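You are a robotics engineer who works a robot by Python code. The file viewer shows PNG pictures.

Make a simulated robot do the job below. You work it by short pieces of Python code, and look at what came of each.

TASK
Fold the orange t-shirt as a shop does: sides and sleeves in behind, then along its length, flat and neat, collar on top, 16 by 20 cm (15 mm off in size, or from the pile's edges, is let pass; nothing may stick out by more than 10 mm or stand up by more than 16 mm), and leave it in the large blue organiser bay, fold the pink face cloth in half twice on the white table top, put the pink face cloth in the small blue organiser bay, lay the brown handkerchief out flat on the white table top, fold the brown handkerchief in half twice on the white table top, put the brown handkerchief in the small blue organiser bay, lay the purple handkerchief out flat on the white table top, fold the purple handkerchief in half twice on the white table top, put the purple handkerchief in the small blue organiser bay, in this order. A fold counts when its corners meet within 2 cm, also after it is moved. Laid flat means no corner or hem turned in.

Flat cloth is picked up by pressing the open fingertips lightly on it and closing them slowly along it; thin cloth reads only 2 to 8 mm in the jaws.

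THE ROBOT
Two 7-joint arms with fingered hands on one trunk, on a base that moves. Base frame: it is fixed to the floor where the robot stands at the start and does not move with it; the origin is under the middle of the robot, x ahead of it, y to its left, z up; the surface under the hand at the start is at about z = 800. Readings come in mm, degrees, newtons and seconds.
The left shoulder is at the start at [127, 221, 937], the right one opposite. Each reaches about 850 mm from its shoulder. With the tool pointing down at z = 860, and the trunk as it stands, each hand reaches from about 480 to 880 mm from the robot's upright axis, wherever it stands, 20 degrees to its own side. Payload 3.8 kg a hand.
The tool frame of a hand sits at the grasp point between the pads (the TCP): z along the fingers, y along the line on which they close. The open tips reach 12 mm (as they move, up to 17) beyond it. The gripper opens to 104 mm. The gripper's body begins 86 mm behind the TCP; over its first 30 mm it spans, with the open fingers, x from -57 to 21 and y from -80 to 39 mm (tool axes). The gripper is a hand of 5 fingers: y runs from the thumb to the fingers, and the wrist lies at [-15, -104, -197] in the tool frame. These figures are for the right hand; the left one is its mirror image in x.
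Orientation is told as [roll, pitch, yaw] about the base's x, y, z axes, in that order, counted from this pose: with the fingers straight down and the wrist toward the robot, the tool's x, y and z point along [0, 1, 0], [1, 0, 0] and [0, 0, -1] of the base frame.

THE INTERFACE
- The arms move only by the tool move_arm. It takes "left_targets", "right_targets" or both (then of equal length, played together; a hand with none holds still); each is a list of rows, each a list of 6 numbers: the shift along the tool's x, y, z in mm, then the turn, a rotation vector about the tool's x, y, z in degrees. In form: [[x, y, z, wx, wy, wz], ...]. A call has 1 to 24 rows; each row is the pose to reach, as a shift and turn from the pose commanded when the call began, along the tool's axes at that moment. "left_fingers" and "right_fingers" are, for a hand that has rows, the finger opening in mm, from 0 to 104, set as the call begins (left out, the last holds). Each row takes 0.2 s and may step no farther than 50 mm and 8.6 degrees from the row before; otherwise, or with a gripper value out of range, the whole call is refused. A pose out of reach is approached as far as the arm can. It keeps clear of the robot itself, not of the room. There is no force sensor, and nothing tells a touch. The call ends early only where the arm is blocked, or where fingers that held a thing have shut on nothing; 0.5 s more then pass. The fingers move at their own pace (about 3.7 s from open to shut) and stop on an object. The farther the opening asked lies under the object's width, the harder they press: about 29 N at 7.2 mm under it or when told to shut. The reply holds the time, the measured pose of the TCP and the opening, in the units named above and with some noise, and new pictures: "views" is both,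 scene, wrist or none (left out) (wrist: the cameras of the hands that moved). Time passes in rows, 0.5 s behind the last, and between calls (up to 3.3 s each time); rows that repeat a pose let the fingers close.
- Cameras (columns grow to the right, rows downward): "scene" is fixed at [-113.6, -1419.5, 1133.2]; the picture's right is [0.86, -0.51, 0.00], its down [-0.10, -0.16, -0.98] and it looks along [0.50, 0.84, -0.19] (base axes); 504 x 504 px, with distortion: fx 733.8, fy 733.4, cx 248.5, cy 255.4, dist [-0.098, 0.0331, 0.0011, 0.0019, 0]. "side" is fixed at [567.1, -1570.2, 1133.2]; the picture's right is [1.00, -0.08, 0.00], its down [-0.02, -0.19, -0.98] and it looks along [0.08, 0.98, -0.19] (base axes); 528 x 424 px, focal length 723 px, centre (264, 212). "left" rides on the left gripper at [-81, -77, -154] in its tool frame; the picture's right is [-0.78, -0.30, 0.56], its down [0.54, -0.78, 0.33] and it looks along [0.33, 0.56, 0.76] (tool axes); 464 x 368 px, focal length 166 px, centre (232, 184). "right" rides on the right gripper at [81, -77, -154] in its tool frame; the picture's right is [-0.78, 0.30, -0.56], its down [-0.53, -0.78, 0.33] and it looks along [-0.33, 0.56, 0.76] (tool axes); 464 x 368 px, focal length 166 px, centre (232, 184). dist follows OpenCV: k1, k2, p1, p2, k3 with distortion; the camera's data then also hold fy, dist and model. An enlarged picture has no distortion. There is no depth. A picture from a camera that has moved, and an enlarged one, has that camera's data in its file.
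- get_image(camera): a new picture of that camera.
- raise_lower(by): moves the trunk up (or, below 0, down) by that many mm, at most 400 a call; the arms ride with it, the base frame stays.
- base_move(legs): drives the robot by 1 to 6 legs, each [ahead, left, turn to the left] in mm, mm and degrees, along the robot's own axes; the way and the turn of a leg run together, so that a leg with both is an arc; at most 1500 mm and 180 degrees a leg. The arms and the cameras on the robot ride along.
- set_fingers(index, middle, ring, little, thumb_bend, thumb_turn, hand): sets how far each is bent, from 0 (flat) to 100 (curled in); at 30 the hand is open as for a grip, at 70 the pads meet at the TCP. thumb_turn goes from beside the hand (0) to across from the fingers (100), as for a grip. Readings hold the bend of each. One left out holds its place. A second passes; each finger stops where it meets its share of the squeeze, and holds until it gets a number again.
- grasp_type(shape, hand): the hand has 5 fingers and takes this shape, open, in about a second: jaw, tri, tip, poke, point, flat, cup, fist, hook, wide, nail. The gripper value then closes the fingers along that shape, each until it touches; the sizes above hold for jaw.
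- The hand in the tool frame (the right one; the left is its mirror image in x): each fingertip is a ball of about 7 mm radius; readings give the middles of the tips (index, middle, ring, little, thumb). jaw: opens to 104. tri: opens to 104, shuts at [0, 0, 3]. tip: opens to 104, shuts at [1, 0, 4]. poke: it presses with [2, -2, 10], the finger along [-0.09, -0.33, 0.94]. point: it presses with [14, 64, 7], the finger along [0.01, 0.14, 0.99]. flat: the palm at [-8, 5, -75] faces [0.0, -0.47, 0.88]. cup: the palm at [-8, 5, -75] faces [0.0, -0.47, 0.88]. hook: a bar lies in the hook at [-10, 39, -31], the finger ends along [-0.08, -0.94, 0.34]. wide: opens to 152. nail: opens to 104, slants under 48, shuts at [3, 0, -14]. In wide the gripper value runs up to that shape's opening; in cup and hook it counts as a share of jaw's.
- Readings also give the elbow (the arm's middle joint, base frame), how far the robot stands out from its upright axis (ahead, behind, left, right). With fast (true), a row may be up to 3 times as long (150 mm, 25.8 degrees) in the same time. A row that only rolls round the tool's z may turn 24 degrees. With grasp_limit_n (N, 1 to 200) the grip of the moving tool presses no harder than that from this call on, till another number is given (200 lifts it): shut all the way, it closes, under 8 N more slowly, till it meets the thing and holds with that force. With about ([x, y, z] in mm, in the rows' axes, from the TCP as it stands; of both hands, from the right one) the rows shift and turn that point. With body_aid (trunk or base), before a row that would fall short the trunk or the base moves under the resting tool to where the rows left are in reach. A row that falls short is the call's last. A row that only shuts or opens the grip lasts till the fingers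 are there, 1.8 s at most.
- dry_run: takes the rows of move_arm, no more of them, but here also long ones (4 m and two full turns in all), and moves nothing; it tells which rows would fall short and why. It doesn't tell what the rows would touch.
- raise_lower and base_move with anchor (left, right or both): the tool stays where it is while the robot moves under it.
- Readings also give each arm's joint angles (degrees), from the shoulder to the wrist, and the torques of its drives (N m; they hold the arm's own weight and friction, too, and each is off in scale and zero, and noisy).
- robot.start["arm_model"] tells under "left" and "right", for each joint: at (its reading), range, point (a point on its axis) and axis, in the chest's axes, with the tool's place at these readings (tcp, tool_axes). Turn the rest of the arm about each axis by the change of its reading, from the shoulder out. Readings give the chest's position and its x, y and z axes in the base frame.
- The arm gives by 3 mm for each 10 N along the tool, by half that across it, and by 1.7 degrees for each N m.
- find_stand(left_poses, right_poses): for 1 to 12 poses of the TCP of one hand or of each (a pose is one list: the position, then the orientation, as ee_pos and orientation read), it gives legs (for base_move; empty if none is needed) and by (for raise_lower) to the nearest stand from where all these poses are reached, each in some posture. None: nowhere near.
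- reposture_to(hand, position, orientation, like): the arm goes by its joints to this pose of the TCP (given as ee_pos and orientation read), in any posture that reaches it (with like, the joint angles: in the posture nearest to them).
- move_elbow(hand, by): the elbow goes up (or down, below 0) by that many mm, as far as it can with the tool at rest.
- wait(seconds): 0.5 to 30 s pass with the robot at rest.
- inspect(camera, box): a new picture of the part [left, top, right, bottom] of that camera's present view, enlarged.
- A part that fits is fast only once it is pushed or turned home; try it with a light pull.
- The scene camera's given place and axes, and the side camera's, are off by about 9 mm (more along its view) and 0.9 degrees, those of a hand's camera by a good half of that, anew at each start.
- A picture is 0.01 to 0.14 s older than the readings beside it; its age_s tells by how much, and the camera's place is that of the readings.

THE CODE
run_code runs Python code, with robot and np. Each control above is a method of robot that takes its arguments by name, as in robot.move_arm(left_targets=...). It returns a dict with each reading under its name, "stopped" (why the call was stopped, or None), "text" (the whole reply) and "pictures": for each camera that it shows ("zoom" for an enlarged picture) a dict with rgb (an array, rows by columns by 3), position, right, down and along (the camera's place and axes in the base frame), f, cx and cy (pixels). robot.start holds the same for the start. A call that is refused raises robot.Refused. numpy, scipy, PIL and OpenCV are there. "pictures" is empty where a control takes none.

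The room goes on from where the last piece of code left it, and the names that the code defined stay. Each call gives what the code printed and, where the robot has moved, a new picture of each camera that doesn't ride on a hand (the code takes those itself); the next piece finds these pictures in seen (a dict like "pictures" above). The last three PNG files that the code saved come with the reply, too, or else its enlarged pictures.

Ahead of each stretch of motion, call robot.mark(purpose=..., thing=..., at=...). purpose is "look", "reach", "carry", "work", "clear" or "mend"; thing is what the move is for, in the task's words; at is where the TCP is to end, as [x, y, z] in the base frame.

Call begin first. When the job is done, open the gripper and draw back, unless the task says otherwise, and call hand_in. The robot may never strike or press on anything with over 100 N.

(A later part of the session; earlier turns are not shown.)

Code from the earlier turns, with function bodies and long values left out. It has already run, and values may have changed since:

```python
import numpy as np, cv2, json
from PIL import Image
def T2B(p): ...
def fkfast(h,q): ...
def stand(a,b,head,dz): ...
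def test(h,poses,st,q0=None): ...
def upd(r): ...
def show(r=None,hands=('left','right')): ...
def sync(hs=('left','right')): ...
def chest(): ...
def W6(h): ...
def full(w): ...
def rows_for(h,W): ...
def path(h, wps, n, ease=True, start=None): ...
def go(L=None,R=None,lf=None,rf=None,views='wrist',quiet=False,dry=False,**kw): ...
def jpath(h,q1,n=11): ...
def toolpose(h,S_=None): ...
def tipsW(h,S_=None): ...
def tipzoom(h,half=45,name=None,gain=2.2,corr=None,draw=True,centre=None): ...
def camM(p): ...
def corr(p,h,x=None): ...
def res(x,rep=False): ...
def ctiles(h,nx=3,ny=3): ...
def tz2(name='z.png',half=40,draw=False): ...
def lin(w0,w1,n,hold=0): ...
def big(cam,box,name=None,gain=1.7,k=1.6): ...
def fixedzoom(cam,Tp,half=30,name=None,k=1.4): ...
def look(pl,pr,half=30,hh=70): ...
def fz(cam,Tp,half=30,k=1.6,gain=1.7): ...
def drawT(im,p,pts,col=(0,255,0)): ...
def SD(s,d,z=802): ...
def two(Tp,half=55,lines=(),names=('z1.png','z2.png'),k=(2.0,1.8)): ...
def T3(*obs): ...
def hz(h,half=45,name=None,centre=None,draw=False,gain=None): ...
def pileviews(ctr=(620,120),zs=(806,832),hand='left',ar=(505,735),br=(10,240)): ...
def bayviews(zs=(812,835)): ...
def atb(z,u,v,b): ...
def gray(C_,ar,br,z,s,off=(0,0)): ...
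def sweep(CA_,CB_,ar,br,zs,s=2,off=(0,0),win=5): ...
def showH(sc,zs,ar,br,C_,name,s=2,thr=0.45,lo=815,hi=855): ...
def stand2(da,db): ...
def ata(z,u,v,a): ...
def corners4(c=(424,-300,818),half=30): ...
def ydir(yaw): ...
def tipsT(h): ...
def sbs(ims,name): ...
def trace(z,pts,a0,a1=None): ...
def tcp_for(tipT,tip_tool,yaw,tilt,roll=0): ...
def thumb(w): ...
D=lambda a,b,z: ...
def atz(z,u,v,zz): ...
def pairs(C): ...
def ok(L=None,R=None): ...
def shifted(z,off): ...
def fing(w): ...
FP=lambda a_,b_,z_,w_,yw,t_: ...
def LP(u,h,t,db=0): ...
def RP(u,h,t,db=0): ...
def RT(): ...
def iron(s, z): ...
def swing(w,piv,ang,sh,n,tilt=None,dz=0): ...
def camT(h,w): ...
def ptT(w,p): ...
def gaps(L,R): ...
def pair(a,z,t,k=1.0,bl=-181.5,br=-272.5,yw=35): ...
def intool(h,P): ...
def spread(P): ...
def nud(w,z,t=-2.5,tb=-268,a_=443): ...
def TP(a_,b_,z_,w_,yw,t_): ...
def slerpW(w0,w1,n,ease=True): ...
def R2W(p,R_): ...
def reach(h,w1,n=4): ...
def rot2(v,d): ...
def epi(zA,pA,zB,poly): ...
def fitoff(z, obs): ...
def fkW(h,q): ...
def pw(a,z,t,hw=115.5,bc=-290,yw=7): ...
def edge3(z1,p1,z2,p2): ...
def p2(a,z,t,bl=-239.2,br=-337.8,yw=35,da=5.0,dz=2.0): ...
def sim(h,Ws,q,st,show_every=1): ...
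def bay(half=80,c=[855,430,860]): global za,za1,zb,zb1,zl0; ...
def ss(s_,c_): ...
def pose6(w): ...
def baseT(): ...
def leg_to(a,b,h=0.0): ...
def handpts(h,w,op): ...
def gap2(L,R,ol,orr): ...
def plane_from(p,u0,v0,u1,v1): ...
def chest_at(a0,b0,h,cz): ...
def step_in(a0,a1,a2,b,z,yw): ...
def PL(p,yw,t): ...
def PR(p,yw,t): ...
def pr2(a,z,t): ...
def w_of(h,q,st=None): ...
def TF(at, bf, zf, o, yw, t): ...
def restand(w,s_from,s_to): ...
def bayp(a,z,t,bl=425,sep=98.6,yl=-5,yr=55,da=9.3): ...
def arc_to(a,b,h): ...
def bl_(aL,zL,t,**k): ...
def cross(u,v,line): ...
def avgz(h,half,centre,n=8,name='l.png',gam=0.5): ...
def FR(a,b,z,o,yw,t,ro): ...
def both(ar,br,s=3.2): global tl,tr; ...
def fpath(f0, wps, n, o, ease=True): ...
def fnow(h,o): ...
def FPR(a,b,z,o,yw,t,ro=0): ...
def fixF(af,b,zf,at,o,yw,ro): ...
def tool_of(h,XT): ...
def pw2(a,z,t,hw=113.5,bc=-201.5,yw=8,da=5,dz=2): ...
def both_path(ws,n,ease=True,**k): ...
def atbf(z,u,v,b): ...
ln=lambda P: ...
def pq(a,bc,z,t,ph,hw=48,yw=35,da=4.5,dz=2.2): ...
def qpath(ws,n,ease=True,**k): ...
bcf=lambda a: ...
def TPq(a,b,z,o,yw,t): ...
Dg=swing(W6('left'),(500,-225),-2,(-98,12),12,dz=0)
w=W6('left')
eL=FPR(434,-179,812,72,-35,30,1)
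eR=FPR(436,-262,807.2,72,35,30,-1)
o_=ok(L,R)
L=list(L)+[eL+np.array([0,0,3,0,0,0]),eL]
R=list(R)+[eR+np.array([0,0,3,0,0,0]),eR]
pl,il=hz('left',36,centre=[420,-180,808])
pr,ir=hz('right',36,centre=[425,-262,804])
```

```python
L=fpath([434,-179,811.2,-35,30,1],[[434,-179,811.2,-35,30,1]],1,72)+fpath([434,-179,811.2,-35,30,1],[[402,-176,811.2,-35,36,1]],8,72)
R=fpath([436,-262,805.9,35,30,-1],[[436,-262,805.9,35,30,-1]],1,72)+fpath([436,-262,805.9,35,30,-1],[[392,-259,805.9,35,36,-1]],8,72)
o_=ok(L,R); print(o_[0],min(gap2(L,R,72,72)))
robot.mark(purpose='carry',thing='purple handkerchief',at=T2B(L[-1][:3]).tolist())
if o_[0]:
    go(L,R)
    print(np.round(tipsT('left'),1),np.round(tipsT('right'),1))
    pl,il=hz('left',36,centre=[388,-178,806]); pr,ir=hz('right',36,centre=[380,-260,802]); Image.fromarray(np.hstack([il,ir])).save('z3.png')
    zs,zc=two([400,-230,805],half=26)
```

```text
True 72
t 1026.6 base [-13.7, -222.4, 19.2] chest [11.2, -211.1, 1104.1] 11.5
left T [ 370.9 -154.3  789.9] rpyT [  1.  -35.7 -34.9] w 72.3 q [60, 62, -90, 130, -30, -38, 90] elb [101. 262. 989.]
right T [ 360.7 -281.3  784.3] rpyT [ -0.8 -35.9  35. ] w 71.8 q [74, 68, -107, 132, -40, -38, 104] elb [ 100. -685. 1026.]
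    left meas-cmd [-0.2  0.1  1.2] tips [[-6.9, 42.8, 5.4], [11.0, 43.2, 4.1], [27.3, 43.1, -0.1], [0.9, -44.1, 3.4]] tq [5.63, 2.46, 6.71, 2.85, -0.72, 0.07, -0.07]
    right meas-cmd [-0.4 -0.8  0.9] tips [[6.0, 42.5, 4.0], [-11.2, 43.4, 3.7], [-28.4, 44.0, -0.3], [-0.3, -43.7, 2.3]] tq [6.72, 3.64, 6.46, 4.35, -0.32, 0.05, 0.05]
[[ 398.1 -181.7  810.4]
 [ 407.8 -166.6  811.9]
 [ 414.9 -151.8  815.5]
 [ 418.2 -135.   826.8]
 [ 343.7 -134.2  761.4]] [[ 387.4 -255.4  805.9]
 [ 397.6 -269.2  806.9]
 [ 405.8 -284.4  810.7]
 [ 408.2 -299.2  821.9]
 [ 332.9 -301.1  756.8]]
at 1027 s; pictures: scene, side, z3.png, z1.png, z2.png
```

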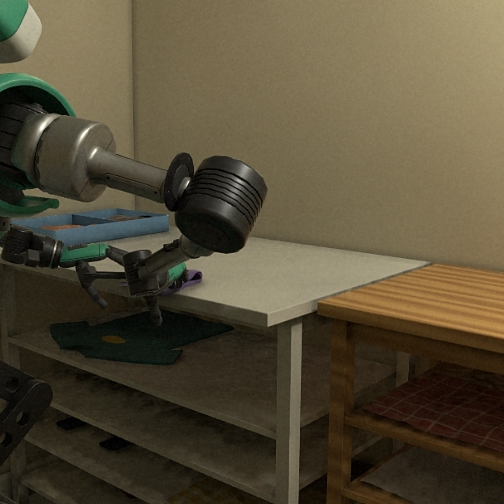

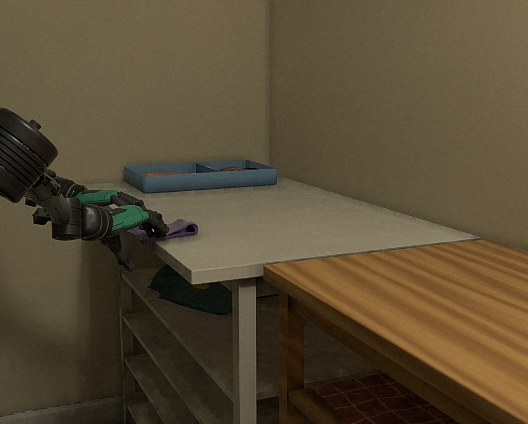

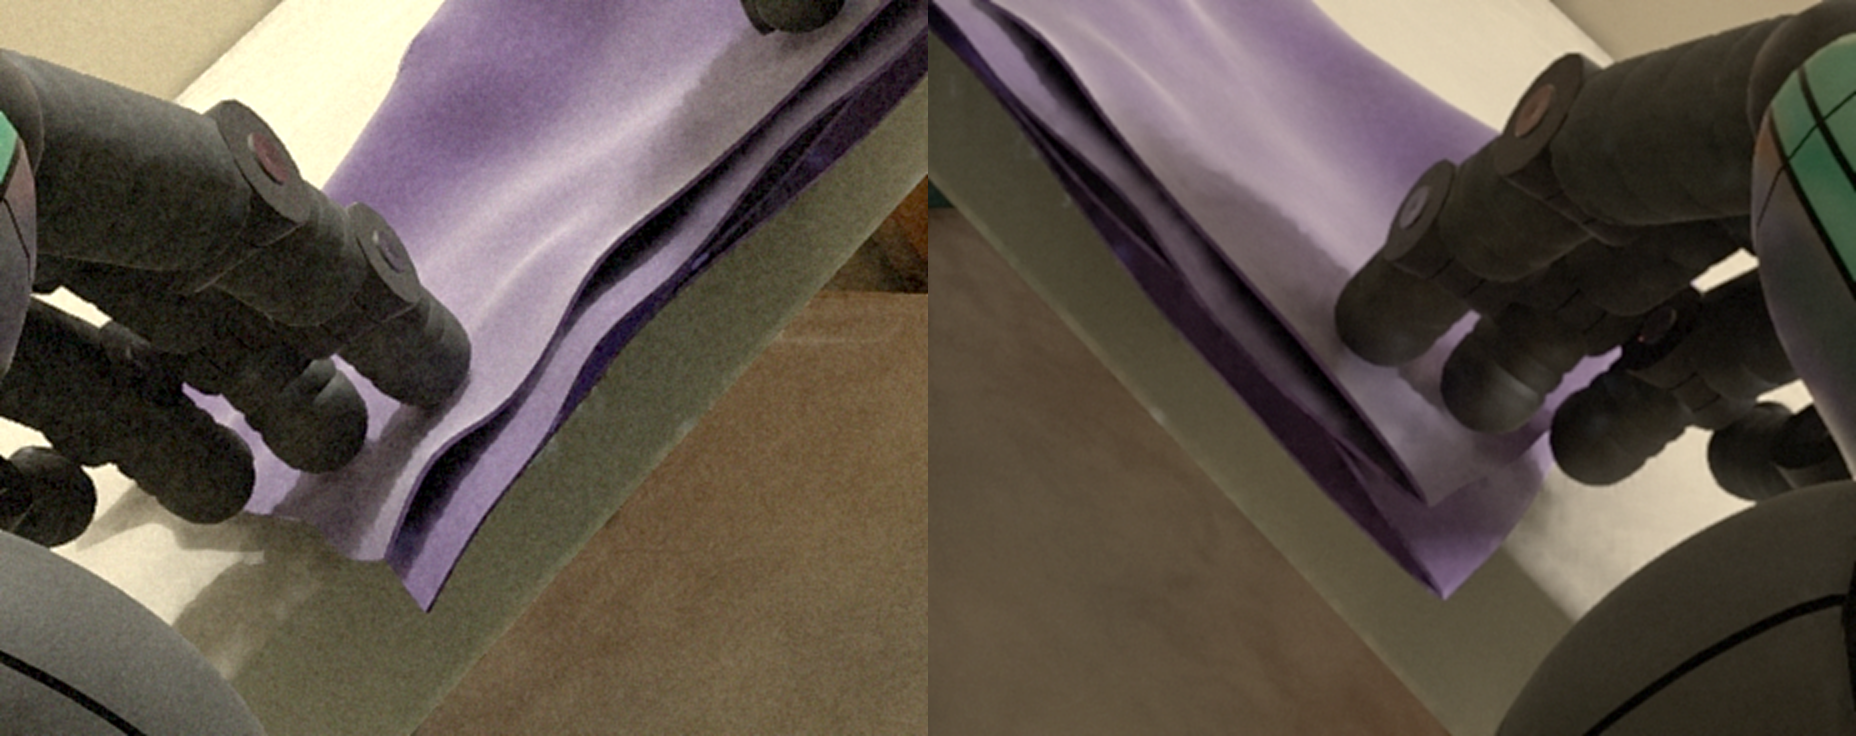

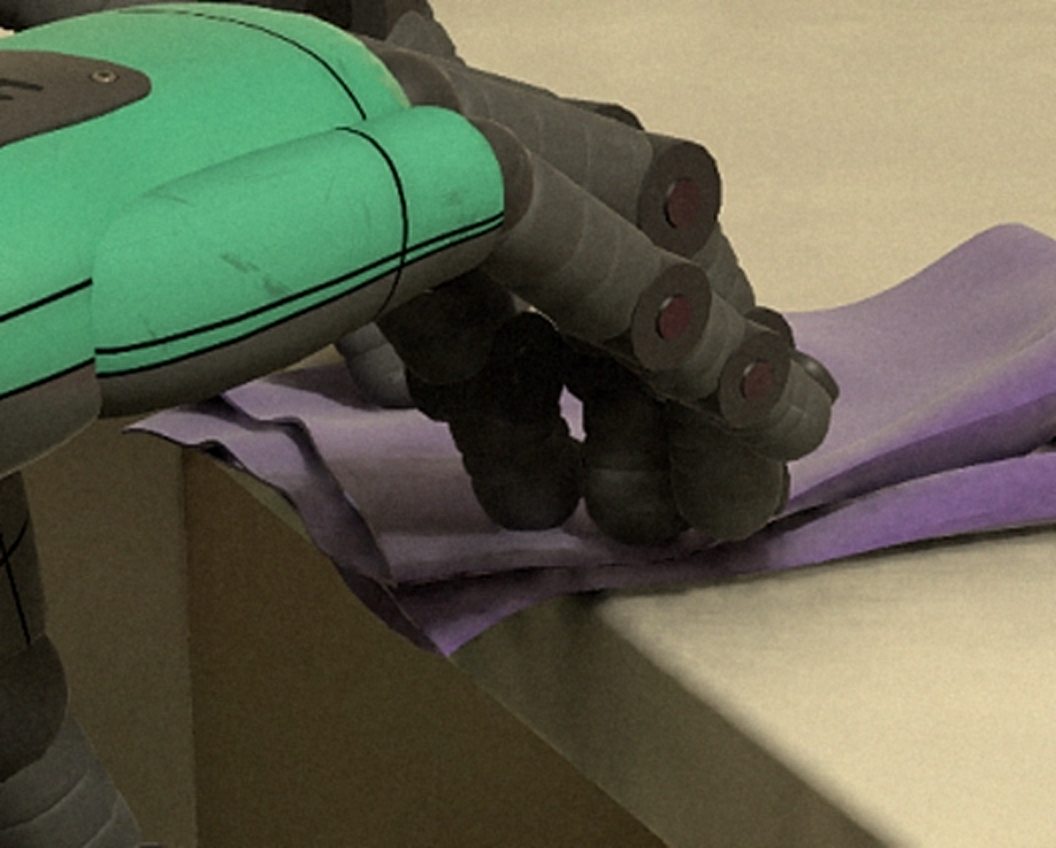

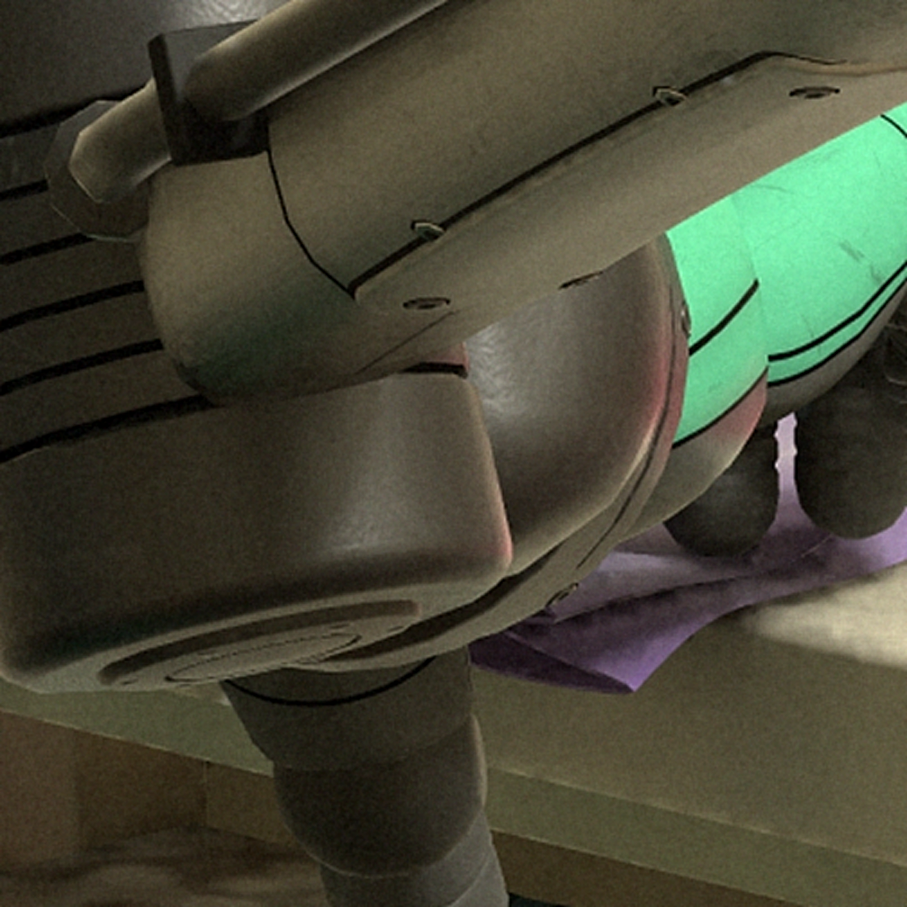

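```python
print(baseT())
for sep in (100.6,92,88,85):
    for t in (38,28):
        l,r_=bl_(840,910,t) if sep==100.6 else bayp(835,908,t,bl=429,sep=sep)
        print(sep,t,np.round(l,1),np.round(r_,1),gap2([l],[r_],4,4))
```

```text
(np.float64(-85.3599620369823), np.float64(-205.82304749722502), np.float64(0.1999999999999993))
100.6 38 [838.8 427.6 914.6  -5.   38.    0. ] [829.2 327.1 907.4  55.   38.    0. ] [84]
100.6 28 [839.6 427.5 914.7  -5.   28.    0. ] [829.3 327.3 907.7  55.   28.    0. ] [77]
92 38 [838.5 427.6 914.4  -5.   38.    0. ] [828.8 335.7 907.2  55.   38.    0. ] [75]
92 28 [839.3 427.5 914.5  -5.   28.    0. ] [828.9 335.9 907.5  55.   28.    0. ] [69]
88 38 [838.5 427.6 914.4  -5.   38.    0. ] [828.8 339.7 907.2  55.   38.    0. ] [72]
88 28 [839.3 427.5 914.5  -5.   28.    0. ] [828.9 339.9 907.5  55.   28.    0. ] [66]
85 38 [838.5 427.6 914.4  -5.   38.    0. ] [828.8 342.7 907.2  55.   38.    0. ] [69]
85 28 [839.3 427.5 914.5  -5.   28.    0. ] [828.9 342.9 907.5  55.   28.    0. ] [63]
at 1027 s; pictures: none, as the robot has not moved
```

```python
L=[FPR(402,-176,z_,72,-35,36,1) for z_ in (819,827)]; R=[FPR(392,-259,z_,72,35,36,-1) for z_ in (814,823)]
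robot.mark(purpose='reach',thing='purple handkerchief',at=T2B([397,-181,802]).tolist())
go(L,R,quiet=True,views=None)
eL=TP(385,-173,777,42,-35,52); eR=TP(377,-265,773.5,42,35,52)
fL=np.r_[ptT(eL,fing(42)),-35,52,0]; fR=np.r_[ptT(eR,fing(42)),35,52,0]; print(fL,fR)
n=9; os_=[max(42,72-5.6*(i+1)) for i in range(n)]
L=fpath([402,-176,827,-35,36,1],[fL+np.array([-14,6,2.5,0,-4,0]),fL],n,os_); R=fpath([392,-259,823,35,36,-1],[fR+np.array([-15,-6,2.5,0,-4,0]),fR],n,os_)
o_=ok(L,R); print(o_,[gap2([l],[r_],o,o)[0] for l,r_,o in zip(L,R,os_)])
for l,r_,o in zip(L,R,os_): print(np.round(ptT(l,thumb(o))),np.round(ptT(r_,thumb(o))))
zs,zc=two([390,-225,800],half=24)
```

```text
[ 414.22776594 -193.83173442  821.80085422  -35.           52.
    0.        ] [ 406.57191181 -244.65975681  818.30085422   35.           52.
    0.        ]
(True, 'every row is in reach\nleft fingertips at the last pose, as now bent (base frame): [[461.0, -57.0, 833.0], [466.0, -40.0, 833.0], [468.0, -24.0, 835.0], [463.0, ') [71, 68, 64, 60, 55, 51, 47, 44, 41]
[ 348. -140.  777.] [ 338. -295.  773.]
[ 353. -145.  778.] [ 343. -290.  774.]
[ 358. -151.  779.] [ 349. -285.  775.]
[ 362. -157.  780.] [ 353. -280.  776.]
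[ 367. -163.  782.] [ 358. -274.  778.]
[ 370. -167.  781.] [ 362. -271.  777.]
[ 375. -170.  779.] [ 367. -268.  776.]
[ 381. -172.  778.] [ 373. -266.  774.]
[ 385. -173.  777.] [ 377. -265.  774.]
at 1027 s; pictures: scene, side, z1.png, z2.png
```

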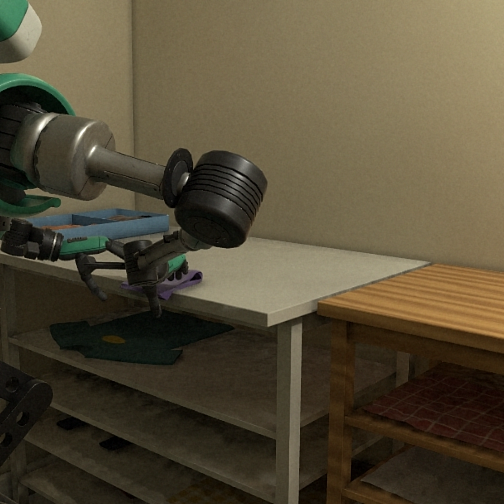

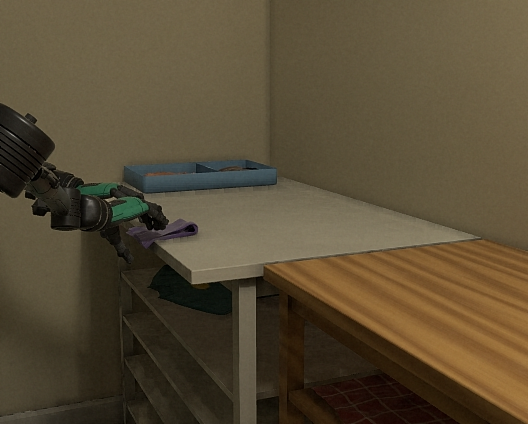

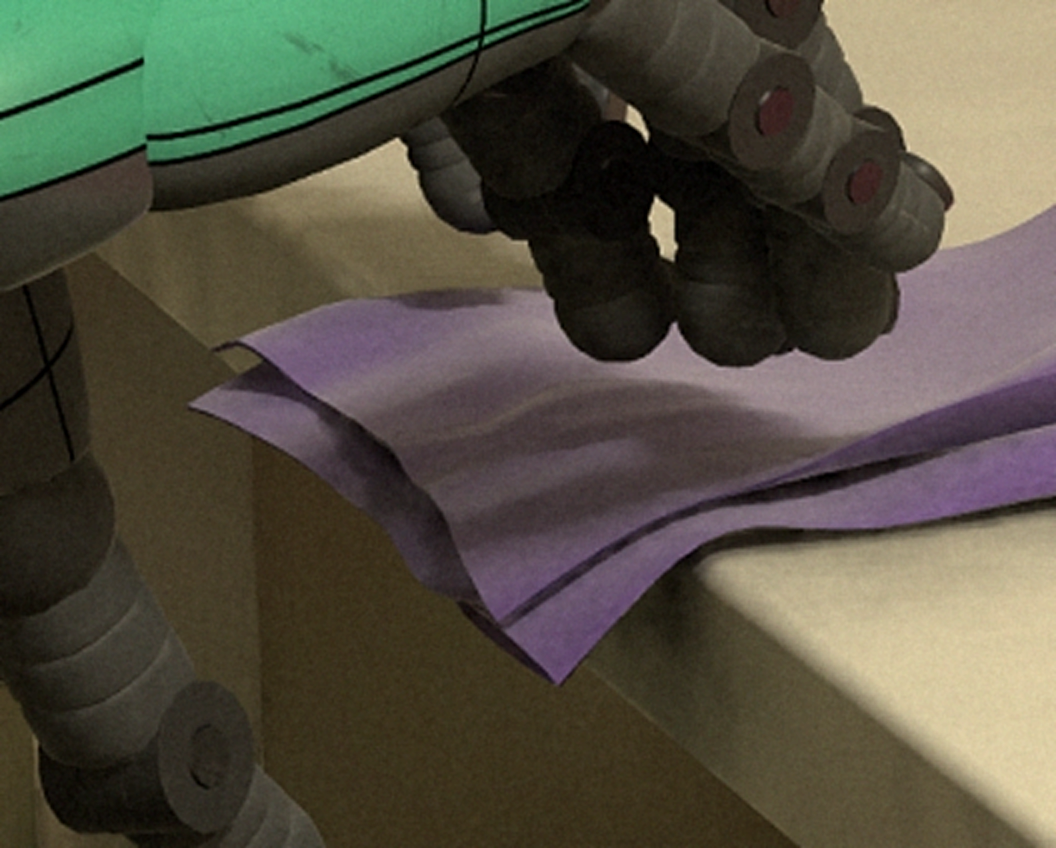

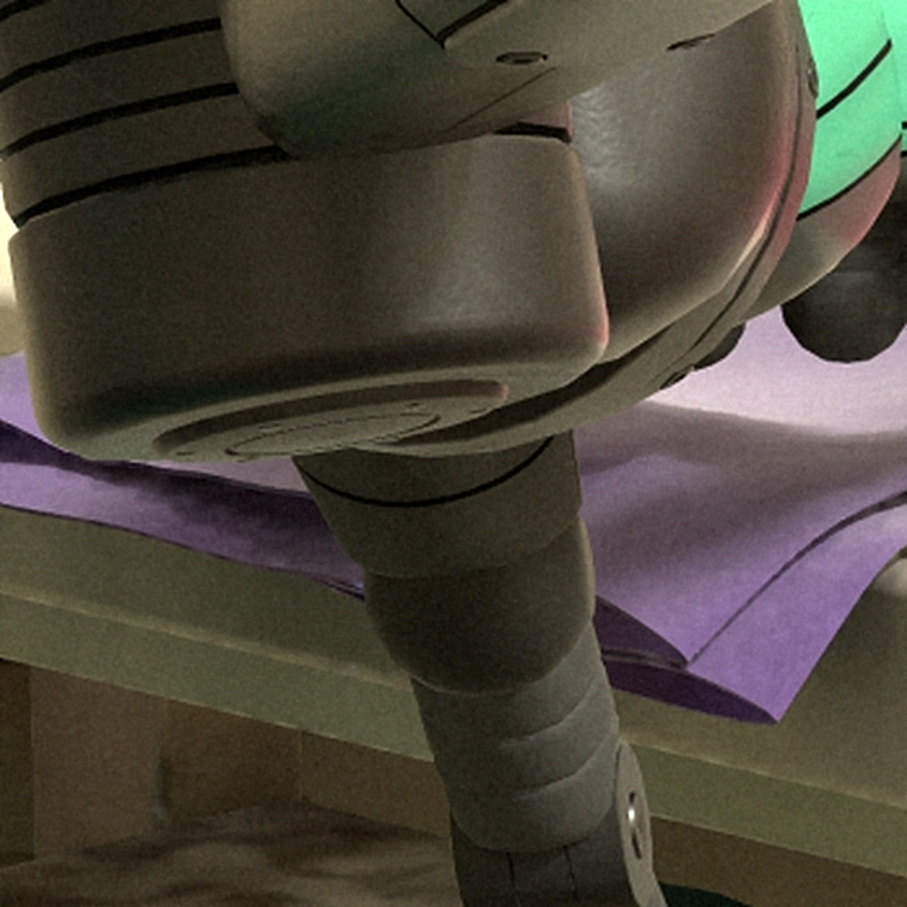

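```python
T3((zs,558,684),(zc,777,722)); T3((zs,503,625),(zc,688,666)); print(atbf(zs,189,406,-162),atbf(zs,214,350,-158))
eL=TP(385,-173,774,48,-35,52); eR=TP(377.5,-265,768,48,35,52)
fL=np.r_[ptT(eL,fing(48)),-35,52,0]; fR=np.r_[ptT(eR,fing(48)),35,52,0]; print(fL,fR)
n=9; os_=[max(48,72-5.6*(i+1)) for i in range(n)]
L=fpath([402,-176,827,-35,36,1],[fL+np.array([-20,8,0.5,0,-2,0]),fL],n,os_); R=fpath([392,-259,823,35,36,-1],[fR+np.array([-21,-8,0.5,0,-2,0]),fR],n,os_)
o_=ok(L,R); print(o_[0],[gap2([l],[r_],o,o)[0] for l,r_,o in zip(L,R,os_)])
for l,r_,o in zip(L,R,os_): print(np.round(ptT(l,thumb(o))),np.round(ptT(r_,thumb(o))))
```

```text
[ 375.7 -287.9  784.7] [array([-0.5, -2. ]), array([1.1, 1.7])]
[ 371.8 -278.7  789.9] [array([-0.5, -1.6]), array([1.1, 1.2])]
[ 362.89658728 -162.          792.39378006] [ 367.14529738 -158.          798.20426217]
[ 417.25368808 -195.95050791  823.52891875  -35.           52.
    0.        ] [ 410.09783394 -242.54098332  817.52891875   35.           52.
    0.        ]
True [72, 69, 66, 61, 56, 51, 46, 41, 37]
[ 348. -140.  777.] [ 338. -295.  772.]
[ 352. -145.  777.] [ 343. -290.  772.]
[ 356. -151.  777.] [ 348. -285.  771.]
[ 361. -157.  778.] [ 352. -280.  772.]
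[ 363. -162.  777.] [ 355. -276.  771.]
[ 364. -165.  776.] [ 356. -273.  769.]
[ 371. -168.  775.] [ 363. -270.  769.]
[ 379. -171.  774.] [ 372. -267.  768.]
[ 385. -173.  774.] [ 378. -265.  768.]
at 1027 s; pictures: scene, side
```

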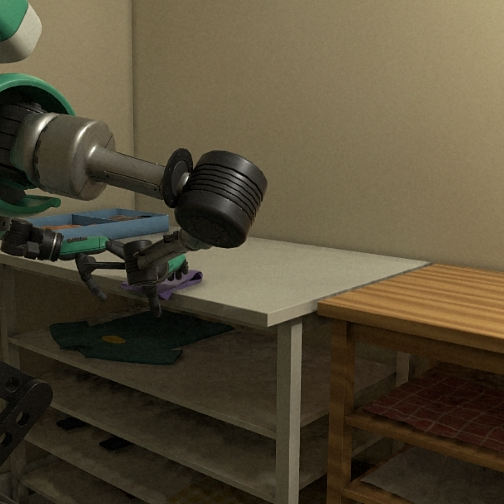

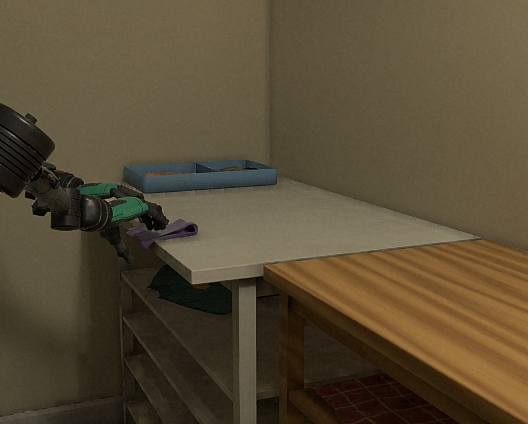

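```python
go(L,R,48,48)
print(np.round(tipsT('left'),1),np.round(tipsT('right'),1))
pl,il=hz('left',40,centre=[385,-175,792]); pr,ir=hz('right',40,centre=[378,-263,788])
p2r,i2=hz('right',30,centre=[368,-168,788]); p2l,i3=hz('left',30,centre=[385,-268,788])
Image.fromarray(np.hstack([il,ir])).save('z1.png'); Image.fromarray(np.hstack([i2,i3])).save('z2.png')
z,im=fz('side',[388,-240,790],half=26,k=1.8,gain=2.2); Image.fromarray(im).save('z3.png')
```

```text
t 1029.7 base [-13.7, -222.4, 19.2] chest [11.3, -211.3, 1104.6] 11.5
left T [ 398.1 -182.4  801.3] rpyT [ -0.2 -51.8 -34.8] w 48.2 q [50, 55, -84, 120, -64, -37, 114] elb [101. 240. 949.]
right T [ 390.9 -255.8  795.1] rpyT [  0.1 -51.6  35.1] w 47.4 q [67, 61, -104, 122, -68, -44, 126] elb [ 118. -665.  995.]
    left meas-cmd [-0.6  0.5  0.3] tips [[-5.8, 31.5, 4.4], [10.6, 31.1, 4.3], [26.8, 30.4, -0.4], [0.0, -32.3, 3.6]] tq [5.97, 2.72, 7.33, 3.61, -0.91, -0.39, -0.03]
    right meas-cmd [-0.6 -0.3  0.1] tips [[6.2, 31.3, 3.7], [-11.5, 31.2, 3.6], [-28.6, 32.2, -0.5], [0.1, -32.7, 3.1]] tq [8.16, 3.99, 8.33, 5.71, -0.64, -0.58, -0.03]
[[ 413.6 -200.3  823.3]
 [ 422.7 -186.7  823.1]
 [ 428.6 -171.   825.4]
 [ 432.6 -154.2  835.3]
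 [ 384.  -172.7  773.7]] [[ 405.6 -237.9  817.3]
 [ 415.7 -252.4  817.3]
 [ 423.4 -267.9  820.6]
 [ 424.9 -284.2  829.1]
 [ 376.2 -266.   767.5]]
at 1030 s; pictures: scene, side, z1.png, z2.png, z3.png
```

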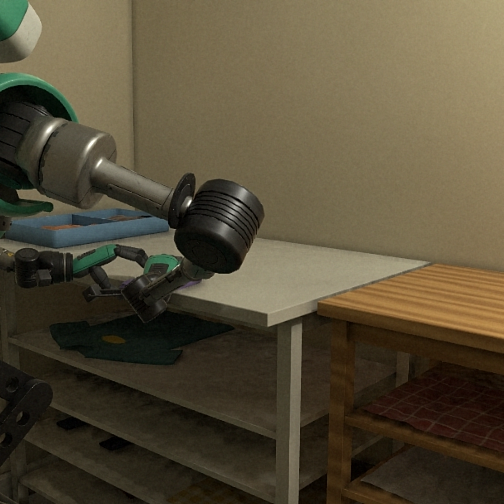

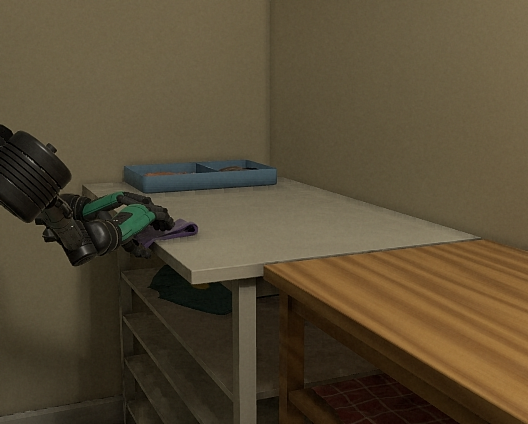

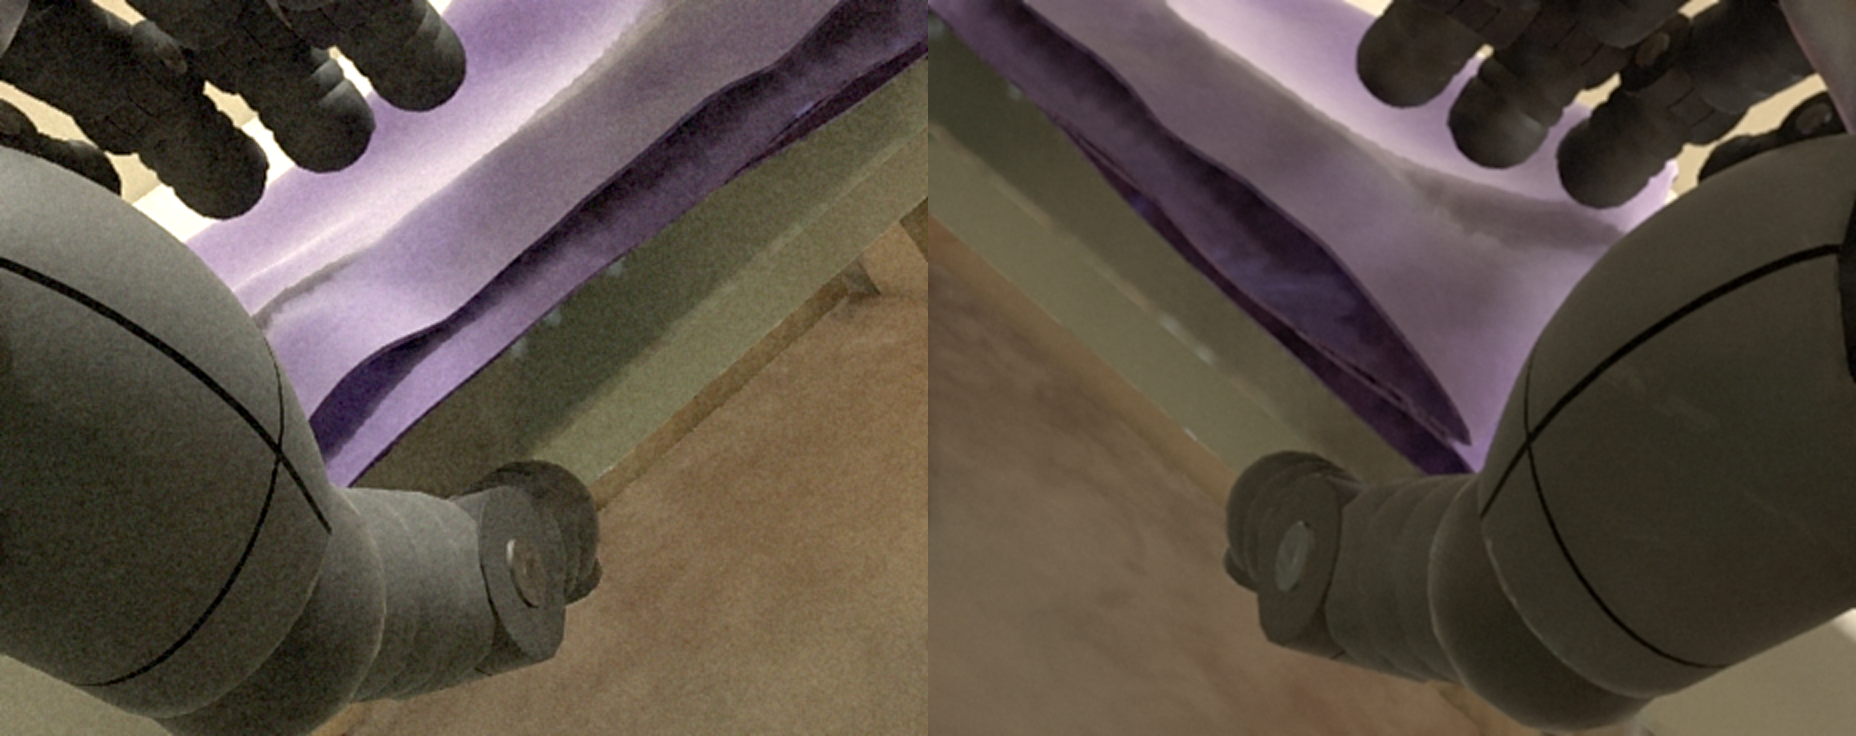

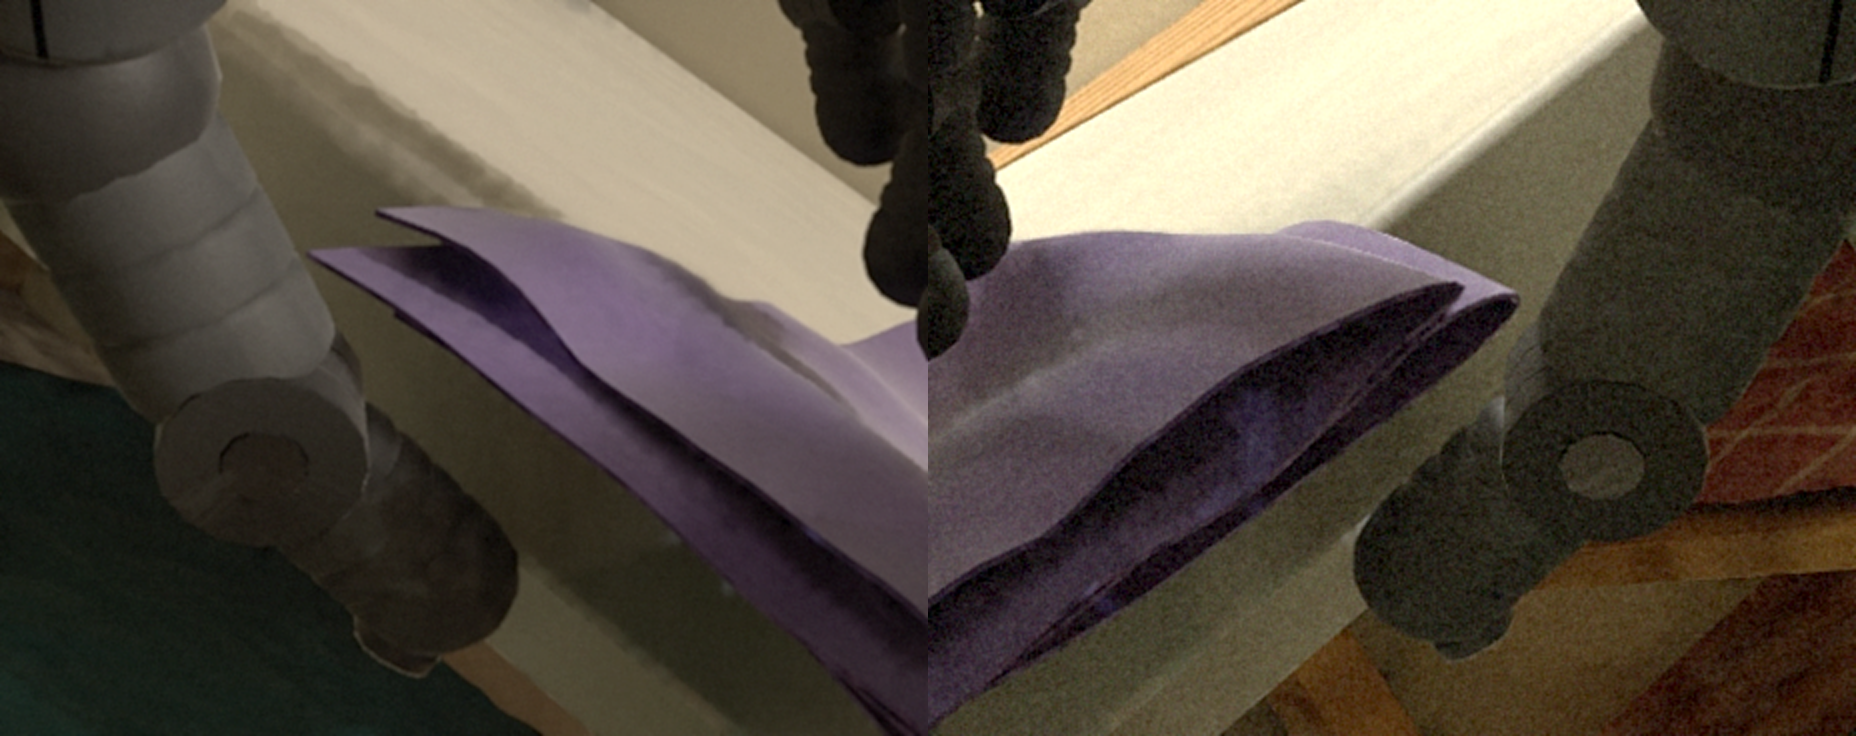

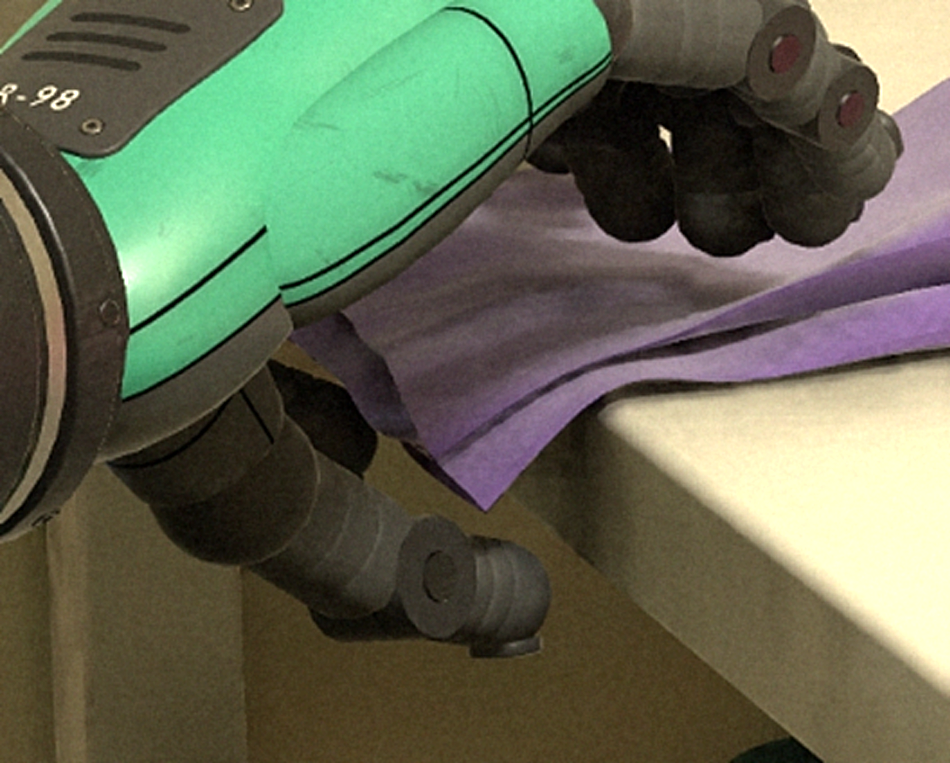

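```python
os_=[42.4,36.8,31.2,25.6,20,14.4,8.8,5,5,5,5]
zt=[778,782.5,787,791.5,796,800.5,804.5,807.5,809,809,809]
at=[385,384.7,384.5,384.3,384.3,384,384,383.8,383.8,383.8,383.8]
L=[TP(at[i],-173-min(1,0.5*i),zt[i],os_[i],-35,52) for i in range(11)]; R=[TP(at[i]-7.3,-265,zt[i]-5,os_[i],35,52) for i in range(11)]
o_=ok(L,R); print(o_[0],gap2(L[-1:],R[-1:],4,4))
robot.mark(purpose='carry',thing='purple handkerchief',at=T2B(L[-1][:3]).tolist())
if o_[0]:
    go(L,R,0,0,grasp_limit_n=7)
    pl,il=hz('left',32); pr,ir=hz('right',32)
    p2r,i2=hz('right',30,centre=[376,-174,814]); p2l,i3=hz('left',30,centre=[390,-262,816])
    Image.fromarray(np.hstack([il,ir])).save('z1.png'); Image.fromarray(np.hstack([i2,i3])).save('z2.png')
```

```text
True [67]
t 1032.3 base [-13.7, -222.4, 19.2] chest [11.3, -211.3, 1104.6] 11.5
left T [ 386.2 -176.1  819.1] rpyT [ -0.1 -51.8 -34.8] w 0.0 q [50, 58, -84, 125, -61, -38, 112] elb [ 93. 251. 959.]
right T [ 379.1 -263.4  813.8] rpyT [  0.1 -51.6  35. ] w 0.0 q [67, 65, -103, 127, -67, -44, 124] elb [ 104. -676. 1006.]
    left meas-cmd [-0.4  0.2  0. ] tips [[-5.6, 6.2, 4.7], [12.1, 2.2, 5.8], [27.6, -0.6, 1.0], [0.0, -10.8, 3.7]] tq [5.56, 2.24, 7.02, 3.29, -0.88, -0.27, 0.03]
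    right meas-cmd [-0.6 -0.2 -0.3] tips [[5.5, 5.6, 4.4], [-11.8, 4.8, 4.7], [-27.5, 0.9, -0.2], [0.8, -10.7, 4.3]] tq [7.34, 3.78, 7.67, 5.73, -0.69, -0.59, 0.11]
at 1033 s; pictures: scene, side, z1.png, z2.png
```

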